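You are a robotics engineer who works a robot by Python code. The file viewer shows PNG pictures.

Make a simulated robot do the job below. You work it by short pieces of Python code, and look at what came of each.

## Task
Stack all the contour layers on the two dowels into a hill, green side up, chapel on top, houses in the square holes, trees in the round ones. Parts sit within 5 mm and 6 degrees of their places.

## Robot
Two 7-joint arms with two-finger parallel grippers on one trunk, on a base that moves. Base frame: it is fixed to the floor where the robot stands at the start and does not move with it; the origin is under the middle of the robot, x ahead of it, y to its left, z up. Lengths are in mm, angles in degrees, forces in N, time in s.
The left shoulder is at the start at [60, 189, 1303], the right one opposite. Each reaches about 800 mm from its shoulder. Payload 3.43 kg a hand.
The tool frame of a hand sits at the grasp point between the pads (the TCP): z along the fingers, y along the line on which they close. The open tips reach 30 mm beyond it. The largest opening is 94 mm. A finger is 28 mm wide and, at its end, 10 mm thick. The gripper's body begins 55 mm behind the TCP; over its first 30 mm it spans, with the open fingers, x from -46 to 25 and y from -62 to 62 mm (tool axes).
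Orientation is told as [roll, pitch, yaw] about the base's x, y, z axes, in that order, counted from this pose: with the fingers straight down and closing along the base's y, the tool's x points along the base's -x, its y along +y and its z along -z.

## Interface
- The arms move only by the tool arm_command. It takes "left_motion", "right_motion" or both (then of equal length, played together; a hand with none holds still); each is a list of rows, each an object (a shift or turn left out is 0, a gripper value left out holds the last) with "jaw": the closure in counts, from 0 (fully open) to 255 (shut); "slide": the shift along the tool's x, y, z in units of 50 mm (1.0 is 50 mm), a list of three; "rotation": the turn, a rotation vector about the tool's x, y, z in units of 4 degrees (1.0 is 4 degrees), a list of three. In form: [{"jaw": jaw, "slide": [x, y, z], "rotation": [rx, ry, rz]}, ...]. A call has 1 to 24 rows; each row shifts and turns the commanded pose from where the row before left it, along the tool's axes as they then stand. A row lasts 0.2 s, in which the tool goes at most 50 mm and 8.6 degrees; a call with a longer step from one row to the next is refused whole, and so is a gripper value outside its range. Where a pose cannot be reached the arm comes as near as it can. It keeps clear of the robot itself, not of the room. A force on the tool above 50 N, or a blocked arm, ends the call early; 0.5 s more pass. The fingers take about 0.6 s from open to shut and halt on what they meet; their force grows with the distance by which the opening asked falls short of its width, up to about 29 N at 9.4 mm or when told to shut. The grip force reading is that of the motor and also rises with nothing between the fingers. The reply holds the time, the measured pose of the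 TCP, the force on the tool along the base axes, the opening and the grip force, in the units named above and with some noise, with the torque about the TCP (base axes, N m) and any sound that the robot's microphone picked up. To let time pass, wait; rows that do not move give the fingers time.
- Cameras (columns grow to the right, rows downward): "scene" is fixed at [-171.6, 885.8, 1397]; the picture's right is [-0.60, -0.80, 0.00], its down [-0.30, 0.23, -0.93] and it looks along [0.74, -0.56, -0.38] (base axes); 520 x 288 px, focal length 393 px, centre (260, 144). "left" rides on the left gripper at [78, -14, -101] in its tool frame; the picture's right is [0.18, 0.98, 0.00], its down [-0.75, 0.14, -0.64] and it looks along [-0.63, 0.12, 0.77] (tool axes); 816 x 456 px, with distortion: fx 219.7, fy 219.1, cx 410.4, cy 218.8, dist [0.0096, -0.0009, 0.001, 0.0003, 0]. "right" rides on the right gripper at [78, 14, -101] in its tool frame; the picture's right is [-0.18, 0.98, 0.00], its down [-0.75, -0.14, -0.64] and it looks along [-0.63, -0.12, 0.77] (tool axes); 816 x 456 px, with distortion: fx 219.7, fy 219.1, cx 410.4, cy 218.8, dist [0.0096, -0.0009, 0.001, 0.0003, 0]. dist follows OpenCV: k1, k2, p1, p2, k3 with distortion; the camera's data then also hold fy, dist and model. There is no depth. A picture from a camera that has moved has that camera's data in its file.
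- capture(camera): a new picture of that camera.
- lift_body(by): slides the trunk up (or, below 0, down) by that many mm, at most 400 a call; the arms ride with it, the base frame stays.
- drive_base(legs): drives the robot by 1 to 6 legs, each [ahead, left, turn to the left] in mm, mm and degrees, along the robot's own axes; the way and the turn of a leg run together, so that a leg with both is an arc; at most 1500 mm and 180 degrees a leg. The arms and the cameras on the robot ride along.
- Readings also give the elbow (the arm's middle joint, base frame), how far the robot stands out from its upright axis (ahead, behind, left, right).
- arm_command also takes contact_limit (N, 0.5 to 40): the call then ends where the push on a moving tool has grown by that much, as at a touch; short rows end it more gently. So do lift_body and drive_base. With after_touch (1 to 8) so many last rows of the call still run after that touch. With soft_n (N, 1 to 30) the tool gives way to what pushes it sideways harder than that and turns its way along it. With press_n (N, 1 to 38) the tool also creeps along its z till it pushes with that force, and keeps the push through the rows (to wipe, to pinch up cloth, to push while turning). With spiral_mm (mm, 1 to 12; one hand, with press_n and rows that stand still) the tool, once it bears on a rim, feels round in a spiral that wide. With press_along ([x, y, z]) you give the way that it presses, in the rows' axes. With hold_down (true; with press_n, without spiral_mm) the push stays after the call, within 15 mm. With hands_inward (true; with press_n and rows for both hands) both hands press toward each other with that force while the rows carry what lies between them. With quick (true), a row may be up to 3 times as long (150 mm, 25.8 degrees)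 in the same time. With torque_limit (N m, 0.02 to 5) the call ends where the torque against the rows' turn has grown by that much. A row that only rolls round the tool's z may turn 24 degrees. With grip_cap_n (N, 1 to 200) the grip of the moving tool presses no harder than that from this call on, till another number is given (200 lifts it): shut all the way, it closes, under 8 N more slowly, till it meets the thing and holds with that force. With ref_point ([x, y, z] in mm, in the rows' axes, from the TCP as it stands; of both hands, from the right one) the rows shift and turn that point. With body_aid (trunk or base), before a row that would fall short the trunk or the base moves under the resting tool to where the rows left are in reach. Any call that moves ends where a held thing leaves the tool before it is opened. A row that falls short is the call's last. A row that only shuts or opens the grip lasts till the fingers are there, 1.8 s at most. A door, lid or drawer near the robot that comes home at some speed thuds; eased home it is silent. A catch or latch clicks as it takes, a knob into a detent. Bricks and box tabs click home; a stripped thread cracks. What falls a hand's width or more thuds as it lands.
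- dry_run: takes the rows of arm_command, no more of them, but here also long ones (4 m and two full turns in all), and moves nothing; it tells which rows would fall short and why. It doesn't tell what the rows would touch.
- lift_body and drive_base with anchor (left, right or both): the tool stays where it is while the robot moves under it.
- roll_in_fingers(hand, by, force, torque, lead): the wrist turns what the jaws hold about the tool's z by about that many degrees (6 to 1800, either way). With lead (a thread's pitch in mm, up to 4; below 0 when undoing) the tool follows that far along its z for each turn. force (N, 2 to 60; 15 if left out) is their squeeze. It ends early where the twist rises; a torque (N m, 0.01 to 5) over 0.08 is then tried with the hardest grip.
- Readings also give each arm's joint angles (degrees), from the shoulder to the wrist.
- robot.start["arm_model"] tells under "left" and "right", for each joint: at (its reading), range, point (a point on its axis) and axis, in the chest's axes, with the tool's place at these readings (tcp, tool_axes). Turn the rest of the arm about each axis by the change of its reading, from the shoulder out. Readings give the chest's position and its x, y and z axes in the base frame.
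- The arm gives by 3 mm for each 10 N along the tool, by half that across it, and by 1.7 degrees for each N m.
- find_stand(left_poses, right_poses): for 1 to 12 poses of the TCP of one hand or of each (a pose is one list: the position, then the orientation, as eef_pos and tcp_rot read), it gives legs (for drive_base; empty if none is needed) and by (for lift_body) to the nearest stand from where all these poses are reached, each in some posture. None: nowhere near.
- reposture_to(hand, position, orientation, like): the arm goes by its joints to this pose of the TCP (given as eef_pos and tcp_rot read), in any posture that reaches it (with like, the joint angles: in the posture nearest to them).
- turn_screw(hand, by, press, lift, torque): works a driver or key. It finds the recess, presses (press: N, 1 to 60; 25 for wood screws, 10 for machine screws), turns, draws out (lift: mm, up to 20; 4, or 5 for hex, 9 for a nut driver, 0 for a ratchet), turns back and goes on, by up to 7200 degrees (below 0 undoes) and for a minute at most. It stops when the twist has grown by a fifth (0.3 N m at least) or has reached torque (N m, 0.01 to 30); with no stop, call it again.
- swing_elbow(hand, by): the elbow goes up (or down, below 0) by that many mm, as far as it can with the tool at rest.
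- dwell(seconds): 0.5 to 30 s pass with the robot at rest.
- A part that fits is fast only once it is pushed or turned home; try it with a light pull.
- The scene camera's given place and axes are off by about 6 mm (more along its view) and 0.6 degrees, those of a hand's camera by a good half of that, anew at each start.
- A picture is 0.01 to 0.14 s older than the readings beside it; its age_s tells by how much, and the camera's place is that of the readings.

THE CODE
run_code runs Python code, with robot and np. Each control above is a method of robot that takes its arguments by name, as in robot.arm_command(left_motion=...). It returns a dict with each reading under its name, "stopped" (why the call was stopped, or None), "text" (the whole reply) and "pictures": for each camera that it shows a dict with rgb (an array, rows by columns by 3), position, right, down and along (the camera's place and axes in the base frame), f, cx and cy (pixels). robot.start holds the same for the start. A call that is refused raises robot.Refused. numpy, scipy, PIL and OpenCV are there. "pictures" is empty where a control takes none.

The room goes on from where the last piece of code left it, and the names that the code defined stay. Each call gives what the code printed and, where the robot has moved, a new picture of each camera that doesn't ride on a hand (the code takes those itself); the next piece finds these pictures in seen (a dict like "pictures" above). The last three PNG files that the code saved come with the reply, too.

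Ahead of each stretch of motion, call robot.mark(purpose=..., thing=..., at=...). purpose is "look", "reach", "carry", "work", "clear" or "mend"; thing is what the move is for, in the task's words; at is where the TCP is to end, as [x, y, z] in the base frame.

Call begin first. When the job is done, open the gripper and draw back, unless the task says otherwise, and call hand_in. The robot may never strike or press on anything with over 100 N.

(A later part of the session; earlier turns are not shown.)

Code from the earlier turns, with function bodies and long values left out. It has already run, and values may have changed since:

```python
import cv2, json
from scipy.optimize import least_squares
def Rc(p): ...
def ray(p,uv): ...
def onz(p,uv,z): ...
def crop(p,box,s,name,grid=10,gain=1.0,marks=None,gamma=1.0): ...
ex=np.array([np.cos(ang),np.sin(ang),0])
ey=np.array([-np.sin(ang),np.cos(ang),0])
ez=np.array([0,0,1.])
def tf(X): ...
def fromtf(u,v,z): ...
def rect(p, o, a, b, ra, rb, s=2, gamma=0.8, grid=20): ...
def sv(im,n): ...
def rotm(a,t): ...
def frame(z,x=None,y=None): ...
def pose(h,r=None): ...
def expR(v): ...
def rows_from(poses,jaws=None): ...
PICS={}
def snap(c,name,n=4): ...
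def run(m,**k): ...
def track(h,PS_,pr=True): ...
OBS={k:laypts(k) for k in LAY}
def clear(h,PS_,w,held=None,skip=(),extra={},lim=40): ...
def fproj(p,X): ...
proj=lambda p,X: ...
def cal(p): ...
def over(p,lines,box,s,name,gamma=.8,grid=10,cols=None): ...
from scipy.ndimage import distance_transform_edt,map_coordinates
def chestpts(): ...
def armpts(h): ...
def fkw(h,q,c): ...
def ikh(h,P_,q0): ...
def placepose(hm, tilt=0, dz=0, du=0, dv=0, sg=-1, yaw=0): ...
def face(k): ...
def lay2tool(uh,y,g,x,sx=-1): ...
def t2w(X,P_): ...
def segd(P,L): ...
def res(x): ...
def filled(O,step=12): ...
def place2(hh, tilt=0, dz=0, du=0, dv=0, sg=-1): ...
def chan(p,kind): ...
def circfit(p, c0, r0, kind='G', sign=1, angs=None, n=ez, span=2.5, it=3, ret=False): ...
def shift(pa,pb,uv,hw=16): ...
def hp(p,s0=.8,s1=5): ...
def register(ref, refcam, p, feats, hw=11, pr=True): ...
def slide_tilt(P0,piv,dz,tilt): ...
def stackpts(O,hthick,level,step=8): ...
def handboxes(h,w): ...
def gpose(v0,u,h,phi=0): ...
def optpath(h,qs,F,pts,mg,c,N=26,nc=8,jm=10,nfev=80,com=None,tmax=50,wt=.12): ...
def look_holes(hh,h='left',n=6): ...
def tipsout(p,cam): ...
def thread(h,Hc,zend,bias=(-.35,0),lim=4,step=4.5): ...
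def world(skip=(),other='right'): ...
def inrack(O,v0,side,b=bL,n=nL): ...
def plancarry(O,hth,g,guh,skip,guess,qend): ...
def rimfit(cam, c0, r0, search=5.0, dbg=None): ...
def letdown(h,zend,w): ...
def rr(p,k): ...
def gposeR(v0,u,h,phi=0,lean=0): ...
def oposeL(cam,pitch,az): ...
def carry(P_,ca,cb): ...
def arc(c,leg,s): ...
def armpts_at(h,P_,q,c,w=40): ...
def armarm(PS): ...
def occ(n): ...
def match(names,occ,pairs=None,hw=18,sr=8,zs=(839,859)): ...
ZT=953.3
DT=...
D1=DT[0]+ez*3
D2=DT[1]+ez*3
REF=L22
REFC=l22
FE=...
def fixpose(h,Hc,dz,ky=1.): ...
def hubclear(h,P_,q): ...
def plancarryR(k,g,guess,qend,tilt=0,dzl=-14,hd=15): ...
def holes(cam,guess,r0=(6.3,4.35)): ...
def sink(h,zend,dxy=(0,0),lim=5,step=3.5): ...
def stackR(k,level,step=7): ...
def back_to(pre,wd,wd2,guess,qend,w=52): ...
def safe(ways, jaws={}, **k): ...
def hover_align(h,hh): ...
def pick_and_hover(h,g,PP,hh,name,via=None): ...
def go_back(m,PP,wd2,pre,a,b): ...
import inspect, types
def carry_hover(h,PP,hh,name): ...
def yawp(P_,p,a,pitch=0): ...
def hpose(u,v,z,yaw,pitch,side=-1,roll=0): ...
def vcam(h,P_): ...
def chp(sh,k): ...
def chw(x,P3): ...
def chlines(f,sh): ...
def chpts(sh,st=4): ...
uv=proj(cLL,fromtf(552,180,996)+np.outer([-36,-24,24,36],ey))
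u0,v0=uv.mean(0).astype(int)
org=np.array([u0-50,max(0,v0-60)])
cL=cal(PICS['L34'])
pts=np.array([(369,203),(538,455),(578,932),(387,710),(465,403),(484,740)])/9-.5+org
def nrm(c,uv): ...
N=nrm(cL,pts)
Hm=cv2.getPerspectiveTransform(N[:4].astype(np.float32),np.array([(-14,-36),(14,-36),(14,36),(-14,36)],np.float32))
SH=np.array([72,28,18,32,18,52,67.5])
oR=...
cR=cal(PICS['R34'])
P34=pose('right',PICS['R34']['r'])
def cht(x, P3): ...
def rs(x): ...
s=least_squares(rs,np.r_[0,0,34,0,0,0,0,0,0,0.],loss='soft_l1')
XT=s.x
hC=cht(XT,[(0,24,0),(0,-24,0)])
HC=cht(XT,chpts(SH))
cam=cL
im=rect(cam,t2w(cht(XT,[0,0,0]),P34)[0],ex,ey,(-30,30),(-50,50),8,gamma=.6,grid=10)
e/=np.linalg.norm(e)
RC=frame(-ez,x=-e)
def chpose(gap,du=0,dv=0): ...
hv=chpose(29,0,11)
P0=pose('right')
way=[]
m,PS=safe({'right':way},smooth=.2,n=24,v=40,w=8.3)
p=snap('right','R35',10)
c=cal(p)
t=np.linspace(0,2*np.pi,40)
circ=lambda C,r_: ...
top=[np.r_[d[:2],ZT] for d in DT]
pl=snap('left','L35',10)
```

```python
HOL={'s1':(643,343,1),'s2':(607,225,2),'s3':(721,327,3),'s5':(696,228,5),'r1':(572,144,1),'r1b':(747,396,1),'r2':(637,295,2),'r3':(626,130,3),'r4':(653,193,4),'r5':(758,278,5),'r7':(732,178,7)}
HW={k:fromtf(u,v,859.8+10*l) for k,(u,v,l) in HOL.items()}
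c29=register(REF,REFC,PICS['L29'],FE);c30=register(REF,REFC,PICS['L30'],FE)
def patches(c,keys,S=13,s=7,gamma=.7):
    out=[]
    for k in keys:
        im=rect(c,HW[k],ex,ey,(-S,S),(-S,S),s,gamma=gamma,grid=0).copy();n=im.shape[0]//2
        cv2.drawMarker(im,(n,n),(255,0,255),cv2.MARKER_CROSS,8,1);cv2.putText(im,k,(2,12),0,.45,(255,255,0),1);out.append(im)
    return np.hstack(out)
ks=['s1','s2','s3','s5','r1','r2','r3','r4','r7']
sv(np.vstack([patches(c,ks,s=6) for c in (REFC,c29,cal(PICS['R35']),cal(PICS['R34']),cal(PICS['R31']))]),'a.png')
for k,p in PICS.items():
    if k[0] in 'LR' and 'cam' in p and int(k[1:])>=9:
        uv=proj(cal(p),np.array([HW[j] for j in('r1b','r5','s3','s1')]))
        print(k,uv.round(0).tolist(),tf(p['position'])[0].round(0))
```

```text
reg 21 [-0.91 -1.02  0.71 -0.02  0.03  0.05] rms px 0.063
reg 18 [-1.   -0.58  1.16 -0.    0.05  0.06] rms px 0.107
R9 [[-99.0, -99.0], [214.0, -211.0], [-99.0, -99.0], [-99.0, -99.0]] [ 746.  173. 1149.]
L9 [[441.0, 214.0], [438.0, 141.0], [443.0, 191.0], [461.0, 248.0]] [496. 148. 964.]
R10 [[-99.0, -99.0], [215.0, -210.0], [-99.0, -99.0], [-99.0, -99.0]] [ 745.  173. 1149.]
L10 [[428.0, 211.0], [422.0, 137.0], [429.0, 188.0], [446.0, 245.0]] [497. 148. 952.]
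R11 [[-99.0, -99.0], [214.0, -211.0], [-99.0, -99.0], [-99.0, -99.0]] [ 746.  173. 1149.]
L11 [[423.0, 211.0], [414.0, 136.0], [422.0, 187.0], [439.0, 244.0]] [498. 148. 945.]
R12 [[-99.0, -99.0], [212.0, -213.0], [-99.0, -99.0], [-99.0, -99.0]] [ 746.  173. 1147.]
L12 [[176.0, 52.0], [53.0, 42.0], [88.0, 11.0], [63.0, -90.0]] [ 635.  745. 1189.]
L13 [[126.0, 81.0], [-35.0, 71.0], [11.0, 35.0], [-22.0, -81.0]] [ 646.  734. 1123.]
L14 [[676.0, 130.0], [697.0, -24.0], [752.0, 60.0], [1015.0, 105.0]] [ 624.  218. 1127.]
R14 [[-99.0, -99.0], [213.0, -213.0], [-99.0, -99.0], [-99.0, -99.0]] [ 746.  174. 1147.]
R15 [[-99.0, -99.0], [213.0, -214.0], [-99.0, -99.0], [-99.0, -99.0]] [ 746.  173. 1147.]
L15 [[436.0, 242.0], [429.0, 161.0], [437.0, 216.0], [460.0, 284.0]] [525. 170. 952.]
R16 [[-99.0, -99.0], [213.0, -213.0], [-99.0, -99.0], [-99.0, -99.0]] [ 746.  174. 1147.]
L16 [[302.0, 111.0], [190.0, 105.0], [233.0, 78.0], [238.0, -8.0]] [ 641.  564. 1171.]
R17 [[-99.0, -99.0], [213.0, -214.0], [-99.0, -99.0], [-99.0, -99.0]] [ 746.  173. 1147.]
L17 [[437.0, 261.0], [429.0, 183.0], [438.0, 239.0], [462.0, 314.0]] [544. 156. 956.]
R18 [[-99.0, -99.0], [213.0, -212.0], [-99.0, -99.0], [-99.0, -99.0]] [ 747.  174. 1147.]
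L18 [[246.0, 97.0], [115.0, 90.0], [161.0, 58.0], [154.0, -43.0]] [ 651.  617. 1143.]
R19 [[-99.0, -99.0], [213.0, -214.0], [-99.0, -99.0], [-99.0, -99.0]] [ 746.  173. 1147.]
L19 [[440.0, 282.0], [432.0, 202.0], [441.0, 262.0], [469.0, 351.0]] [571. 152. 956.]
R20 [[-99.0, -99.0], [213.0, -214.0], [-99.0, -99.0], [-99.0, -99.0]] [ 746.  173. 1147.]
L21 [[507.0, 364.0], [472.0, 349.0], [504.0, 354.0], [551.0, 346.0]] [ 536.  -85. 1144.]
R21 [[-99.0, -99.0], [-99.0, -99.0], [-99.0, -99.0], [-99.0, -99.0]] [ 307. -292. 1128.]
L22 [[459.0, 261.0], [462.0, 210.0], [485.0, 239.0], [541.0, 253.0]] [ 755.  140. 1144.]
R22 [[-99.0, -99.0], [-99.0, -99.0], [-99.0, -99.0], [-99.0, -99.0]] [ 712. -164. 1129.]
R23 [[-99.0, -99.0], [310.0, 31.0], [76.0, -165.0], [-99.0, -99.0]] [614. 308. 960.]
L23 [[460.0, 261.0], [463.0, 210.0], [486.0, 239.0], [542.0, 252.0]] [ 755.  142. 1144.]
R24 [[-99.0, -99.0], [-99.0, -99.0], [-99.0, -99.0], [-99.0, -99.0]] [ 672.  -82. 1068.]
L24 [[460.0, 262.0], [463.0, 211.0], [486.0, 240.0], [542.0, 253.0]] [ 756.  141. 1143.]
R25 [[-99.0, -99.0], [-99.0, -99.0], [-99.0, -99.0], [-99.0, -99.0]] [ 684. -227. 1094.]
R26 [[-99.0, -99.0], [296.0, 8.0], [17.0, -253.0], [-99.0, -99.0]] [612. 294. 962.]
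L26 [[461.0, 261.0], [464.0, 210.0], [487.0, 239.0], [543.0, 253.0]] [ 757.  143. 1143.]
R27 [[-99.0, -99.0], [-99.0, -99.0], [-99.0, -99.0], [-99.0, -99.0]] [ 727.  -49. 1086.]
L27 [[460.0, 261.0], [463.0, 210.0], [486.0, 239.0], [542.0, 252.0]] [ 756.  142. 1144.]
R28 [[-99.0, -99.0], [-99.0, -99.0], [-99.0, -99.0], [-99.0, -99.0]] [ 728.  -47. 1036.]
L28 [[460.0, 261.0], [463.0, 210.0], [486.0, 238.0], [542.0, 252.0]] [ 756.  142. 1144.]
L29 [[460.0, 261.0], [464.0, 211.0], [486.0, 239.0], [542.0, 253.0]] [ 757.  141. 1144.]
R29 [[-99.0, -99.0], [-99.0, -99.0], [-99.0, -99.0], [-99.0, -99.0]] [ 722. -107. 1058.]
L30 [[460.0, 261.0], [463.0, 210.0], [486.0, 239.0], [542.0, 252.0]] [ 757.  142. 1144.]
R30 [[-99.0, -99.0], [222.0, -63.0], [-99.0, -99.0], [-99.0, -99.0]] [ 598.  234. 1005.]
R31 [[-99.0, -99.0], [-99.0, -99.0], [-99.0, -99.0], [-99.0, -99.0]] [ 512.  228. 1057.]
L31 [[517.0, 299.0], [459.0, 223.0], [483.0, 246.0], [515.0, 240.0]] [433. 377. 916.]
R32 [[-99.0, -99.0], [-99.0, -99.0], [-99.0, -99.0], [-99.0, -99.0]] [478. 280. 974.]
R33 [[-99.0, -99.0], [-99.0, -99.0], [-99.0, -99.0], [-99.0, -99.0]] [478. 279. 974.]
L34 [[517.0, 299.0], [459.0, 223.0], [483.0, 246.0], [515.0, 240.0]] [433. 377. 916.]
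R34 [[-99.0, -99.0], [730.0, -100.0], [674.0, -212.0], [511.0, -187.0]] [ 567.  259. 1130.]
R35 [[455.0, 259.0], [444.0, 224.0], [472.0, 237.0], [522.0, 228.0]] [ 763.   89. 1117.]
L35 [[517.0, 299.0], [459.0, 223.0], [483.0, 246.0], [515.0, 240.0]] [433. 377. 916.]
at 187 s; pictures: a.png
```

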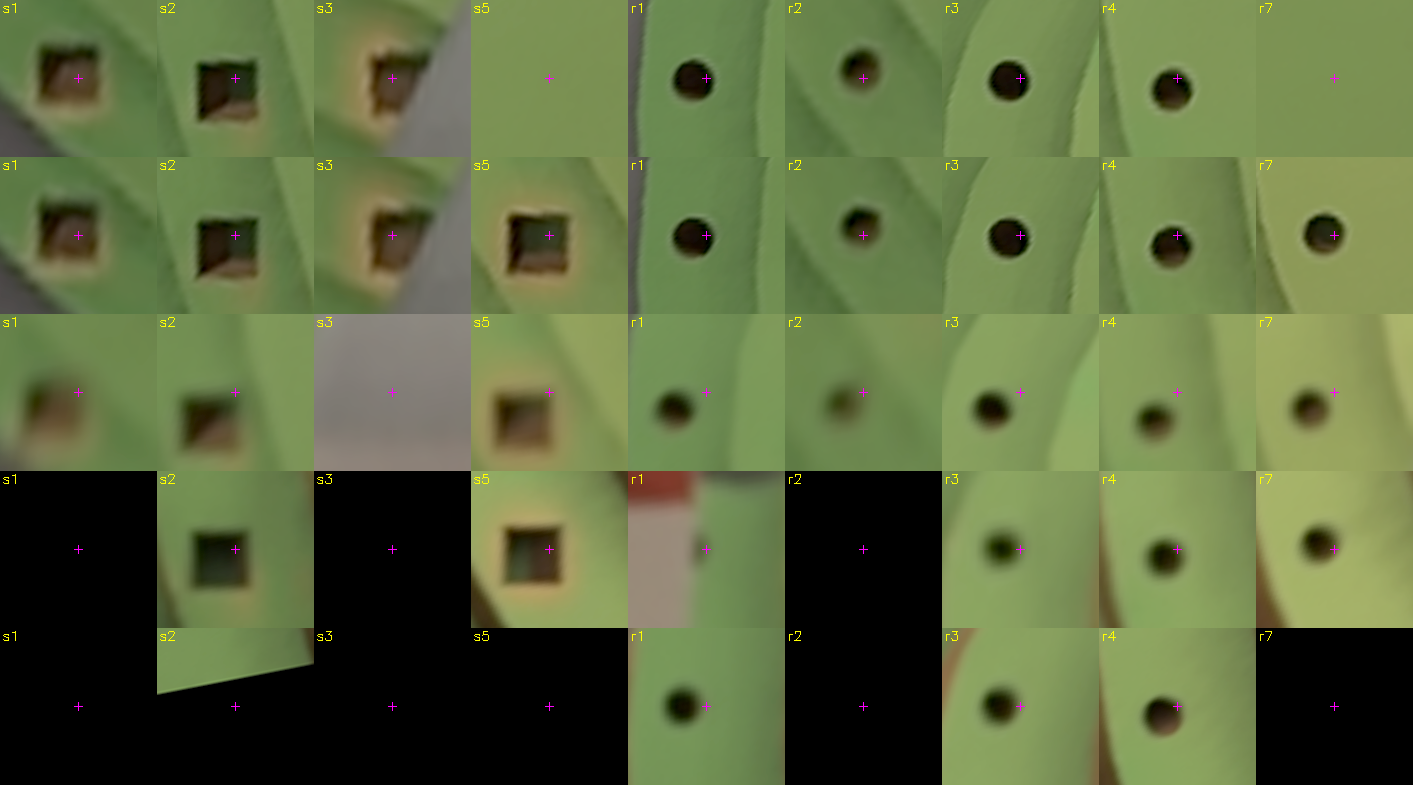

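```python
from scipy.special import erf
def hfit(c,X,sq,search=6.,ret=False):
    # blurred disc or square, fitted to the picture's own pixels
    im=c['rgb'].astype(np.float32);I=im[...,1]-(.45 if sq else .72)*im[...,0];r0=5. if sq else 3.4
    S=r0+search+3;g=np.arange(-S,S+.01,.25);U,V=np.meshgrid(g,g);uv=fproj(c,X+U[...,None]*ex+V[...,None]*ey)
    if uv[...,0].min()<0 or uv[...,0].max()>815 or uv[...,1].min()<0 or uv[...,1].max()>455:
        if not(3<uv[len(g)//2,len(g)//2,0]<812 and 6<uv[len(g)//2,len(g)//2,1]<450):return None
    A=map_coordinates(I,[uv[...,1],uv[...,0]],order=1,mode='nearest').astype(np.float32)
    k=int((r0+2.5)*4);gg=np.arange(-k,k+1)/4;a,b=np.meshgrid(gg,gg);D=np.maximum(abs(a),abs(b)) if sq else np.hypot(a,b)
    inn=(D<r0-.5)*1.;out=((D>r0+.7)&(D<r0+2.5))*1.;C=cv2.filter2D(A,-1,(out/out.sum()-inn/inn.sum()).astype(np.float32));C[np.hypot(U,V)>search]=-1e9
    i,j=np.unravel_index(C.argmax(),C.shape);c0=X+g[j]*ex+g[i]*ey
    u0=proj(c,c0)[0];J=np.c_[proj(c,c0+ex)[0]-u0,proj(c,c0+ey)[0]-u0];Ji=np.linalg.inv(J);hw=int(np.abs(J).sum(1).max()*(r0+4))+3
    px=np.array(np.meshgrid(np.arange(-hw,hw+1)+int(round(u0[0])),np.arange(-hw,hw+1)+int(round(u0[1])))).reshape(2,-1).T
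    px=px[(px[:,0]>=0)&(px[:,0]<816)&(px[:,1]>=0)&(px[:,1]<456)];W=onz(c,px,X[2])-c0;W=np.c_[W@ex,W@ey]
    mpp=np.linalg.norm(Ji,2);Mk=(np.abs(W).max(1) if sq else np.linalg.norm(W,axis=1))<r0+1.2+1.8*mpp;px=px[Mk];W=W[Mk];y=I[px[:,1],px[:,0]]
    def mod(x):
        w=W-x[:2];sg=abs(x[3])
        if sq:
            Rr=np.array([[np.cos(x[4]),np.sin(x[4])],[-np.sin(x[4]),np.cos(x[4])]]);w=w@Rr.T;s_=np.linalg.norm(Rr@Ji,axis=1)*sg*1.414
            al=np.prod(.5*(erf((w+x[2])/s_)-erf((w-x[2])/s_)),axis=1);B=np.c_[1-al,(1-al)[:,None]*w,al,al[:,None]*w]
        else:
            rr_=np.linalg.norm(w,axis=1)+1e-6;s_=np.linalg.norm((w/rr_[:,None])@Ji,axis=1)*sg*1.414+1e-6
            al=.5*(1-erf((rr_-x[2])/s_));B=np.c_[1-al,(1-al)[:,None]*w,al]
        co=np.linalg.lstsq(B,y,rcond=None)[0];return B@co-y,co
    s=least_squares(lambda x:np.r_[mod(x)[0]/2,(x[2]-r0)*4,(x[3]-.8)*3,x[4]*20],[0,0,r0,.8,0],loss='soft_l1');f,co=mod(s.x)
    return dict(X=c0+s.x[0]*ex+s.x[1]*ey,r=s.x[2],blur=s.x[3],yaw=np.degrees(s.x[4]),con=co[0]-co[3],rms=np.std(f),mpp=mpp)
for k in ks:
    o=[hfit(c,HW[k],k[0]=='s') for c in (REFC,c29,c30)]
    print(k,[(tf(a['X'])[0][:2].round(2).tolist(),round(a['r'],2),round(a['yaw'],1),round(a['con']),round(a['rms'],1)) for a in o if a])
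    good=[a['X'] for a in o if a and a['con']>15 and a['rms']<a['con']*.14]
    if good and k!='s3':HW[k]=np.median(good,axis=0)
HW['s3']=fromtf(722.5,328,889.8)
for nm in ('R35','R34','R31'):
    c=cal(PICS[nm]);print(nm)
    for k in ks:
        a=hfit(c,HW[k],k[0]=='s')
        if a:print('  ',k,tf(a['X']-HW[k])[0][:2].round(2),round(a['r'],2),round(a['blur'],2),round(a['yaw'],1),round(a['con']),round(a['rms'],1),round(a['mpp'],2))
```

```text
s1 [([641.48, 342.51], np.float64(5.04), np.float64(-0.1), 45, np.float64(6.3)), ([641.38, 342.35], np.float64(4.95), np.float64(0.9), 47, np.float64(6.3)), ([641.42, 342.32], np.float64(4.93), np.float64(0.1), 41, np.float64(5.5))]
s2 [([605.65, 227.21], np.float64(4.97), np.float64(-0.1), 55, np.float64(3.2)), ([605.7, 227.25], np.float64(4.98), np.float64(0.2), 53, np.float64(3.4)), ([605.54, 227.17], np.float64(5.02), np.float64(0.2), 33, np.float64(2.2))]
s3 [([722.58, 328.02], np.float64(5.1), np.float64(-1.9), 30, np.float64(4.0)), ([722.49, 328.09], np.float64(5.1), np.float64(-0.8), 31, np.float64(3.6)), ([722.49, 327.92], np.float64(5.11), np.float64(-0.0), 38, np.float64(4.4))]
s5 [([693.81, 228.41], np.float64(5.0), np.float64(0.0), 0, np.float64(0.4)), ([694.15, 229.54], np.float64(5.13), np.float64(0.9), 44, np.float64(3.5)), ([694.1, 229.27], np.float64(5.16), np.float64(1.1), 37, np.float64(3.8))]
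r1 [([569.79, 144.45], np.float64(3.37), np.float64(0.0), 54, np.float64(1.3)), ([569.78, 144.45], np.float64(3.35), np.float64(0.0), 52, np.float64(1.4)), ([573.37, 145.31], np.float64(3.48), np.float64(0.0), 1, np.float64(0.9))]
r2 [([636.64, 293.68], np.float64(3.28), np.float64(0.0), 47, np.float64(1.4)), ([636.66, 293.65], np.float64(3.22), np.float64(0.0), 45, np.float64(1.4)), ([636.69, 293.56], np.float64(3.29), np.float64(0.0), 35, np.float64(0.9))]
r3 [([624.09, 130.5], np.float64(3.34), np.float64(0.0), 53, np.float64(1.2)), ([624.06, 130.49], np.float64(3.33), np.float64(0.0), 52, np.float64(1.3)), ([623.87, 130.45], np.float64(3.35), np.float64(0.0), 53, np.float64(1.3))]
r4 [([652.05, 195.07], np.float64(3.32), np.float64(0.0), 53, np.float64(1.4)), ([652.02, 195.09], np.float64(3.36), np.float64(0.0), 49, np.float64(1.7)), ([651.81, 194.98], np.float64(3.34), np.float64(0.0), 27, np.float64(1.1))]
r7 [([729.63, 181.16], np.float64(3.4), np.float64(0.0), 0, np.float64(0.4)), ([730.22, 177.88], np.float64(3.44), np.float64(0.0), 40, np.float64(1.4)), ([730.15, 177.75], np.float64(3.43), np.float64(0.0), 26, np.float64(1.1))]
R35
   s1 [-1.53  5.99] 5.23 1.56 8.6 44 4.9 2.24
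   s2 [-2.62  3.38] 4.79 1.11 -0.9 58 3.2 1.47
   s3 [-8.74  1.12] 5.3 0.94 -0.1 5 1.0 2.09
   s5 [-2.44  3.8 ] 5.09 1.1 0.2 53 2.5 1.36
   r1 [-2.99  2.65] 3.06 1.28 0.0 55 0.9 1.1
   r2 [-2.58  3.54] 2.82 1.2 0.0 40 1.0 1.87
   r3 [-2.73  2.62] 3.03 1.25 0.0 56 1.1 0.95
   r4 [-2.56  3.02] 2.94 1.16 0.0 51 1.2 1.21
   r7 [-2.18  3.15] 2.99 1.17 0.0 49 0.6 0.99
R34
   s2 [-1.1  -0.33] 4.81 1.02 -0.3 55 3.4 0.94
   s5 [-1.07 -0.26] 4.97 1.09 0.6 59 3.8 0.86
   r1 [-3.63 -0.69] 4.86 0.8 0.0 -2 3.1 1.29
   r3 [-1.08 -0.58] 2.67 1.05 0.0 48 1.3 1.34
   r4 [-0.99 -0.54] 2.92 1.21 0.0 56 1.2 1.01
   r7 [-0.56 -0.59] 2.96 1.19 0.0 54 1.0 1.05
R31
   r1 [-1.64 -0.46] 2.89 1.25 0.0 57 1.1 0.95
   r3 [-1.36 -0.47] 2.89 1.21 0.0 56 0.8 1.02
   r4 [-1.36 -0.31] 3.25 1.28 0.0 58 1.2 0.68
at 187 s; pictures: none, as the robot has not moved
```

```python
HW['s1']=fromtf(641.4,342.4,869.8);HW['s3']=fromtf(722.5,328,889.8)
P34=pose('right',PICS['R34']['r']);c_=cal(PICS['R34'])
TC={'position':(np.array(c_['position'])-P34[0])@P34[1],**{k:np.array(c_[k])@P34[1] for k in('right','down','along')}};print(TC)
def camat(p,P_):
    q=dict(p);q['position']=P_[0]+P_[1]@TC['position']
    for k in('right','down','along'):q[k]=P_[1]@TC[k]
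    return q
def toolof(c):
    R=np.c_[c['right'],c['down'],c['along']]@np.c_[TC['right'],TC['down'],TC['along']].T
    return np.array(c['position'])-R@TC['position'],R
def pnp(p,keys,extra=[],search=6,pr=True,P_=None,sr=.25):
    P_=P_ or pose('right',p['r']);c=camat(p,P_);X=[];U=[];w=[];nm=[]
    for k in keys:
        a=hfit(c,HW[k],k[0]=='s',search)
        if a and a['con']>20 and a['rms']<a['con']*(.1 if k[0]=='s' else .05) and a['mpp']<1.9:
            X.append(HW[k]);U.append(proj(c,a['X'])[0]);w.append(1/(.3 if k[0]=='s' else .15));nm.append(k)
    for Xe,ue,se in extra:X.append(Xe);U.append(ue);w.append(1/se);nm.append('x')
    X=np.array(X);U=np.array(U);w=np.array(w)
    def P2(x):return P_[0]+x[:3],expR(np.radians(x[3:]))@P_[1]
    s=least_squares(lambda x:np.r_[((proj(camat(p,P2(x)),X)-U)*w[:,None]).ravel(),x[:3]/[3,3,1.5],x[3:]/sr],np.zeros(6),loss='soft_l1')
    if pr:print('pnp',nm,'shift',tf(s.x[:3])[0].round(2),'rot',s.x[3:].round(2),'res px',(proj(camat(p,P2(s.x)),X)-U).round(1).tolist())
    return P2(s.x)
p=PICS['R35'];Pm=pnp(p,ks);c=camat(p,Pm)
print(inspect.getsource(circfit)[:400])
over(c,[circ(top[0],4),circ(top[0]-ez*2,6),circ(top[0]-ez*13.5,6)]+chlines(lambda P3:t2w(cht(XT,P3),Pm),SH)[:1],(365,85,440,135),14,'a.png',gamma=.8,grid=5)
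print('holes - dowels',tf(t2w(hC,Pm)-np.array(top)))
```

```text
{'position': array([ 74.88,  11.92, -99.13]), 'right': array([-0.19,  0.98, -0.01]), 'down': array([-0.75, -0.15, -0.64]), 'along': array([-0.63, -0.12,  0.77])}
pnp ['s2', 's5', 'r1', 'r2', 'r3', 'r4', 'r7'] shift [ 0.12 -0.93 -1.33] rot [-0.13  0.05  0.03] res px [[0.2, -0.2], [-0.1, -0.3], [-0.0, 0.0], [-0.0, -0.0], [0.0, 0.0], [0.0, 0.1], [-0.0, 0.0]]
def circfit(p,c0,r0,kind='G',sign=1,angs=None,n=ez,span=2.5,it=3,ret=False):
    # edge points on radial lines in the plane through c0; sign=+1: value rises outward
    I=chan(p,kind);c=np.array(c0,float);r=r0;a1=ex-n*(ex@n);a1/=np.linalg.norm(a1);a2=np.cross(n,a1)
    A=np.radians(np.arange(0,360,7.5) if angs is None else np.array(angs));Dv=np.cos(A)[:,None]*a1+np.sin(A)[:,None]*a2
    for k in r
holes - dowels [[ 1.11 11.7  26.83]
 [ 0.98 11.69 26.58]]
at 187 s; pictures: a.png
```

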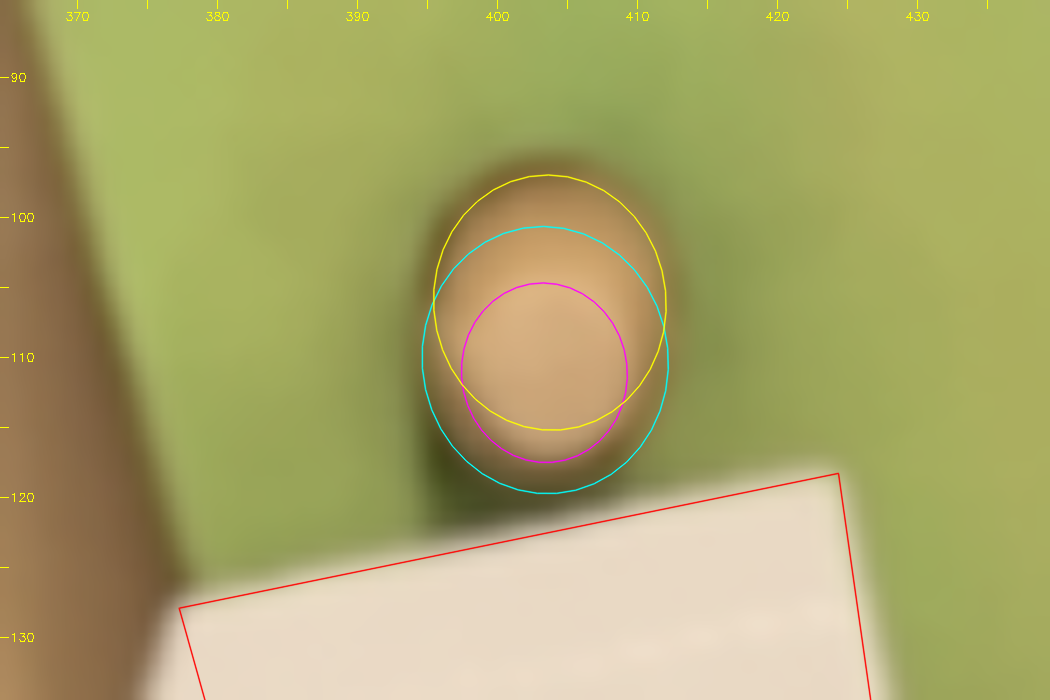

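```python
def relto(Pm,Pt):
    # commanded pose that takes the measured map pose Pm to Pt
    P0=pose('right');return P0[0]+Pt[0]-Pm[0],Pt[1]@Pm[1].T@P0[1]
def chtgt(gap): return top[0]+ez*gap-ey*.2-RC@hC[0],RC
tg=relto(Pm,chtgt(3.5))
m,PS=safe({'right':[(tg[0]+ez*8,tg[1]),tg]},n=4,smooth=.5);m['right_motion']+=[{}]
r=run(m)
p=snap('right','R36',8);Pm=pnp(p,ks);print('holes - dowels',tf(t2w(hC,Pm)-np.array(top)))
pl=snap('left','L36',10);crop(pl,(385,135,445,195),14,'c.png',grid=5,gamma=.7)
over(camat(p,Pm),chlines(lambda P3:t2w(cht(XT,P3),Pm),SH)[:3],(350,90,520,240),6,'a.png',gamma=.8)
```

```text
t 188.1 stopped None chest [208.4, 213.2, 1309.0]
  right [769.0, 190.0, 990.8] uvz [777.36 152.21 990.8 ] [-0.1, 0.3, 92.4] F [0.6, 0.0, -0.8] None T [-0.02, 0.02, 0.04] w 27.0 28.6 q [-2.6, 57.0, 18.7, 69.7, -0.5, 34.5, -74.3]
  >> right joints allow a turn about the tool's z of: [240.0, -90.0]
pnp ['s2', 's5', 'r1', 'r3', 'r4', 'r7'] shift [ 1.07  0.34 -0.51] rot [-0.1   0.13  0.04] res px [[0.3, -0.2], [-0.2, -0.3], [-0.0, -0.0], [0.0, 0.0], [-0.0, 0.1], [0.0, -0.0]]
holes - dowels [[-0.14 -0.58  2.58]
 [-0.28 -0.6   2.27]]
at 188 s; pictures: scene, c.png, a.png
```

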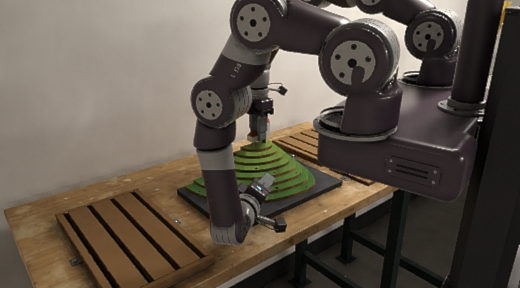

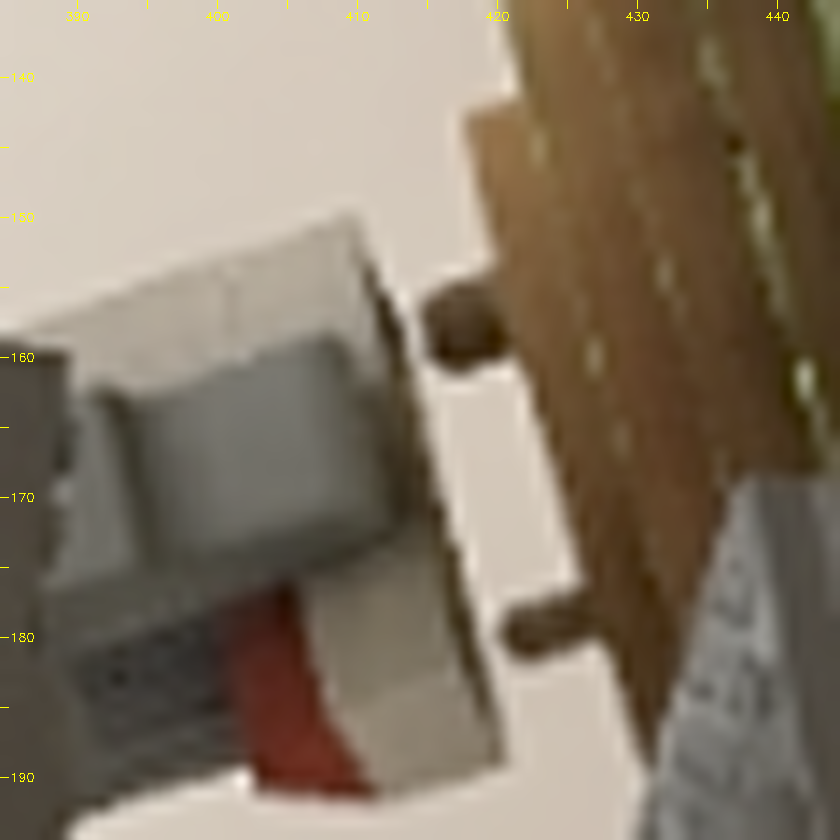

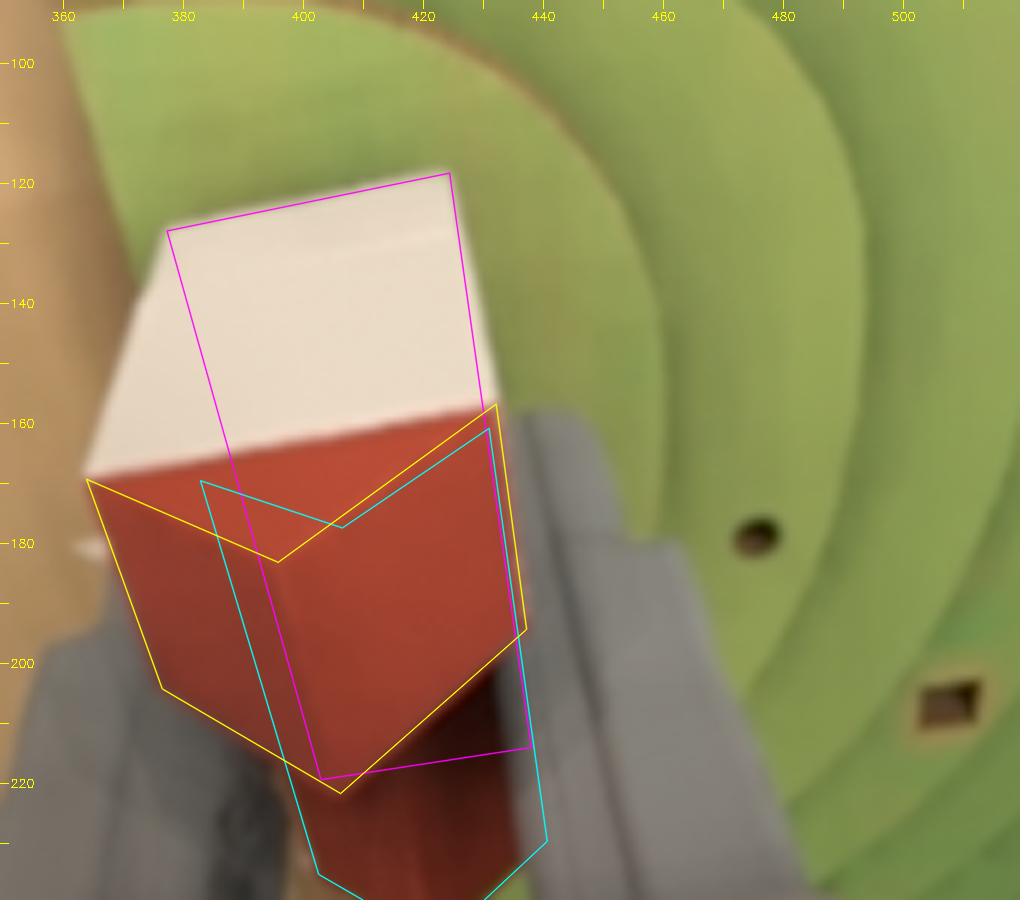

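```python
P0=pose('right');d=fromtf(.2,.35,0)
way=[P0]+[(P0[0]+d-ez*z,P0[1]) for z in np.linspace(0,17.2,6)[1:]]
r=run({'right_motion':rows_from(way)},contact_limit=9)
p=snap('right','R37',8);Pm=pnp(p,ks);print('holes - dowels',tf(t2w(hC,Pm)-np.array(top)))
pl=snap('left','L37',10);crop(pl,(385,135,445,195),14,'c.png',grid=5,gamma=.7)
over(camat(p,Pm),chlines(lambda P3:t2w(cht(XT,P3),Pm),SH)[:3],(350,90,520,240),6,'a.png',gamma=.8)
```

```text
t 189.6 stopped None chest [208.1, 213.4, 1309.0]
  right [769.1, 191.7, 975.3] uvz [777.55 153.9  975.3 ] [0.0, 0.2, 92.4] F [-0.7, 0.6, 1.1] None T [0.03, 0.03, 0.04] w 27.0 29.2 q [-2.6, 59.8, 18.7, 67.7, -0.4, 33.7, -74.4]
  >> right joints allow a turn about the tool's z of: [240.0, -90.0]
pnp ['s2', 's5', 'r1', 'r3', 'r4', 'r7'] shift [ 1.21 -0.52 -2.03] rot [-0.16  0.07  0.07] res px [[0.3, -0.3], [-0.1, -0.2], [0.0, 0.0], [-0.0, -0.0], [-0.0, 0.1], [0.0, 0.0]]
holes - dowels [[  0.17   0.28 -14.45]
 [ -0.     0.26 -14.74]]
at 190 s; pictures: scene, c.png, a.png
```

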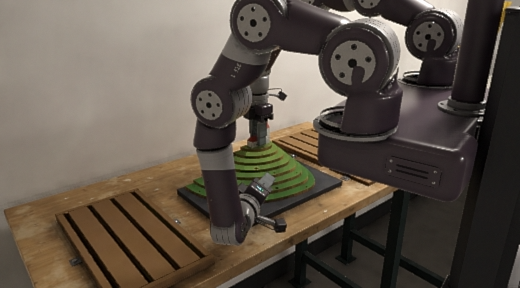

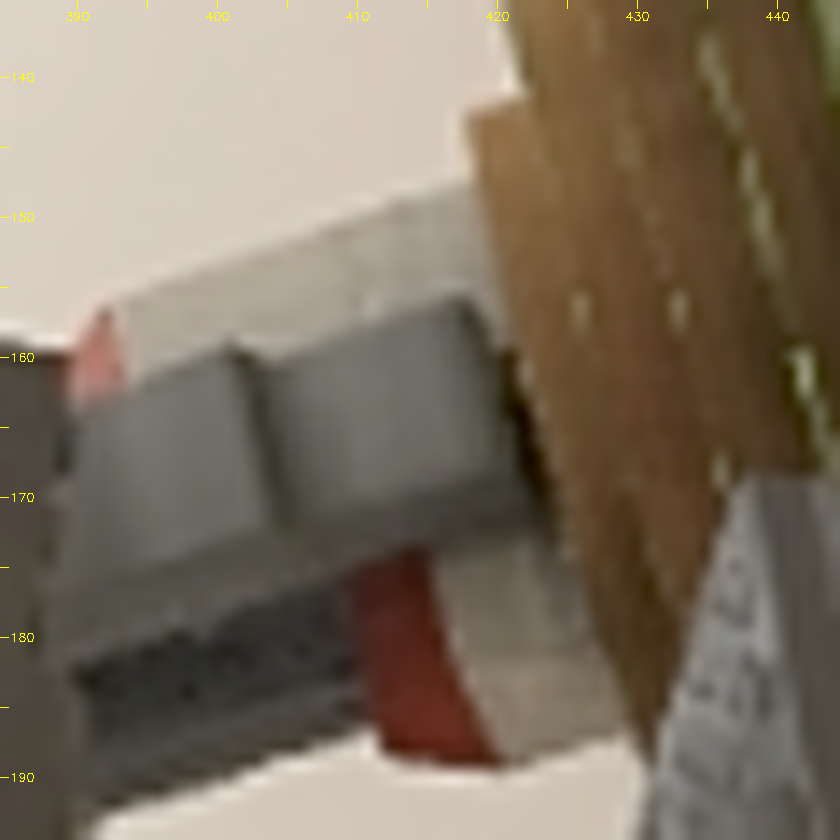

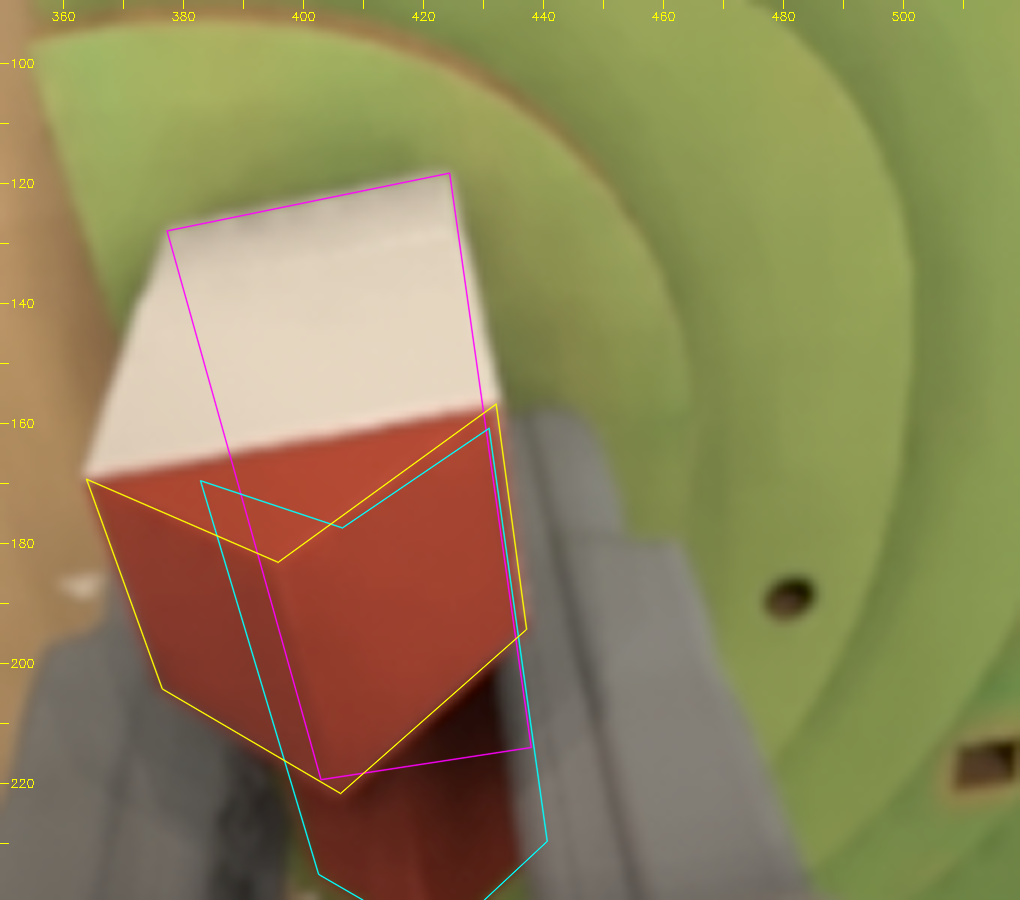

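```python
OBS['chapel']=t2w(HC,(Pm[0]+ez*1,Pm[1]))
for k,p in PICS.items():
    if k[0] in 'LRS' and 'cam' in p:
        uv=proj(cal(p),np.array([fromtf(505,-65,860),fromtf(505,-215,860),fromtf(619,-65,870)]))
        if ((uv[:,0]>5)&(uv[:,0]<811)&(uv[:,1]>5)&(uv[:,1]<440)).any():print(k,uv.round(0).tolist(),tf(p['position'])[0].round(0))
crop(PICS['L21'],(360,0,560,165),7,'a.png',grid=5,gamma=.7)
```

```text
L0 [[208.0, 126.0], [115.0, 113.0], [229.0, 183.0]] [ 325.  281. 1275.]
R0 [[615.0, 147.0], [525.0, 166.0], [599.0, 202.0]] [ 269. -376. 1236.]
S0 [[368.0, 176.0], [396.0, 163.0], [340.0, 162.0]] [-128.  893. 1397.]
L1 [[114.0, 93.0], [54.0, 121.0], [175.0, 158.0]] [ 575.  427. 1273.]
R1 [[539.0, 146.0], [463.0, 192.0], [560.0, 192.0]] [ 246. -145. 1236.]
R2 [[220.0, 297.0], [279.0, 338.0], [298.0, 268.0]] [ 746.  173. 1148.]
S2 [[368.0, 176.0], [396.0, 163.0], [340.0, 162.0]] [-128.  893. 1397.]
S4 [[368.0, 176.0], [396.0, 163.0], [340.0, 162.0]] [-128.  893. 1397.]
S5 [[368.0, 176.0], [396.0, 163.0], [340.0, 162.0]] [-128.  893. 1397.]
S6 [[368.0, 176.0], [396.0, 163.0], [340.0, 162.0]] [-128.  893. 1397.]
R6 [[221.0, 296.0], [280.0, 337.0], [298.0, 267.0]] [ 747.  173. 1148.]
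S7 [[368.0, 176.0], [396.0, 163.0], [340.0, 162.0]] [-128.  893. 1397.]
R7 [[220.0, 296.0], [280.0, 337.0], [298.0, 267.0]] [ 746.  173. 1149.]
R8 [[221.0, 296.0], [280.0, 337.0], [299.0, 267.0]] [ 746.  173. 1149.]
R9 [[221.0, 296.0], [280.0, 337.0], [299.0, 267.0]] [ 746.  173. 1149.]
R10 [[221.0, 295.0], [280.0, 337.0], [299.0, 267.0]] [ 745.  173. 1149.]
R11 [[221.0, 296.0], [280.0, 337.0], [299.0, 267.0]] [ 746.  173. 1149.]
R12 [[220.0, 297.0], [280.0, 338.0], [298.0, 268.0]] [ 746.  173. 1147.]
S12 [[368.0, 176.0], [396.0, 163.0], [340.0, 162.0]] [-128.  893. 1397.]
S14 [[368.0, 176.0], [396.0, 163.0], [340.0, 162.0]] [-128.  893. 1397.]
R14 [[220.0, 296.0], [280.0, 338.0], [298.0, 268.0]] [ 746.  174. 1147.]
R15 [[220.0, 296.0], [280.0, 338.0], [298.0, 268.0]] [ 746.  173. 1147.]
R16 [[220.0, 296.0], [280.0, 338.0], [298.0, 268.0]] [ 746.  174. 1147.]
S16 [[368.0, 176.0], [396.0, 163.0], [340.0, 162.0]] [-128.  893. 1397.]
R17 [[220.0, 296.0], [280.0, 338.0], [298.0, 268.0]] [ 746.  173. 1147.]
R18 [[220.0, 297.0], [280.0, 338.0], [298.0, 268.0]] [ 747.  174. 1147.]
S18 [[368.0, 176.0], [396.0, 163.0], [340.0, 162.0]] [-128.  893. 1397.]
R19 [[220.0, 296.0], [280.0, 338.0], [298.0, 268.0]] [ 746.  173. 1147.]
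R20 [[220.0, 296.0], [280.0, 338.0], [299.0, 268.0]] [ 746.  173. 1147.]
L21 [[535.0, 72.0], [455.0, -111.0], [437.0, 141.0]] [ 536.  -85. 1144.]
R21 [[837.0, -127.0], [596.0, 74.0], [837.0, 16.0]] [ 307. -292. 1128.]
S22 [[368.0, 176.0], [396.0, 163.0], [340.0, 162.0]] [-128.  893. 1397.]
R23 [[391.0, 508.0], [414.0, 464.0], [398.0, 377.0]] [614. 308. 960.]
S24 [[368.0, 176.0], [396.0, 163.0], [340.0, 162.0]] [-128.  893. 1397.]
R26 [[382.0, 536.0], [410.0, 485.0], [393.0, 388.0]] [612. 294. 962.]
S27 [[368.0, 176.0], [396.0, 163.0], [340.0, 162.0]] [-128.  893. 1397.]
S28 [[368.0, 176.0], [396.0, 163.0], [340.0, 162.0]] [-128.  893. 1397.]
S29 [[368.0, 176.0], [396.0, 163.0], [340.0, 162.0]] [-128.  893. 1397.]
S30 [[368.0, 176.0], [396.0, 163.0], [340.0, 162.0]] [-128.  893. 1397.]
R30 [[265.0, 684.0], [350.0, 601.0], [338.0, 433.0]] [ 598.  234. 1005.]
R31 [[443.0, 280.0], [450.0, 325.0], [524.0, 277.0]] [ 512.  228. 1057.]
S31 [[368.0, 176.0], [396.0, 163.0], [340.0, 162.0]] [-128.  893. 1397.]
R32 [[443.0, 354.0], [439.0, 385.0], [530.0, 361.0]] [478. 280. 974.]
R33 [[443.0, 355.0], [439.0, 386.0], [530.0, 362.0]] [478. 279. 974.]
R34 [[411.0, 260.0], [423.0, 301.0], [474.0, 257.0]] [ 567.  259. 1130.]
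at 190 s; pictures: a.png
```

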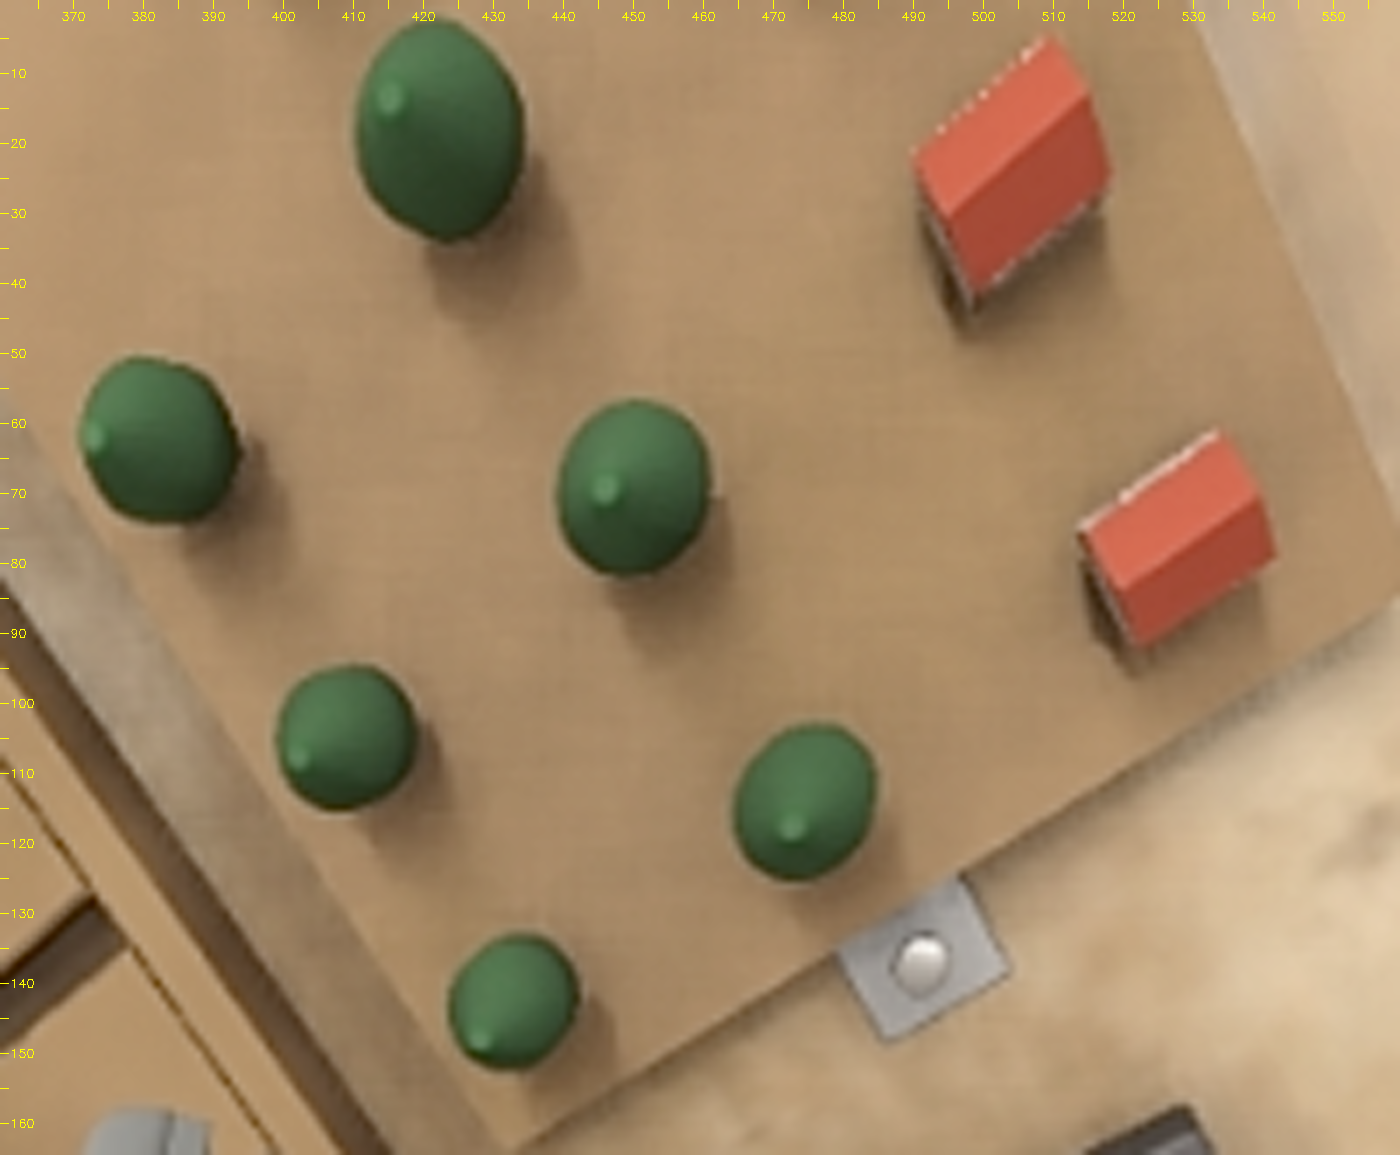

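```python
crop(PICS['R21'],(540,0,816,140),5,'a.png',grid=5,gamma=.7)
crop(PICS['R1'],(440,125,590,250),8,'b.png',grid=5,gamma=.7)
cc=cal(PICS['L21']);sv(np.hstack([rect(cc,fromtf(0,0,z),ex,ey,(480,650),(-200,-30),4,grid=10) for z in (852,868)]),'c.png')
```

```text
at 190 s; pictures: a.png, b.png, c.png
```

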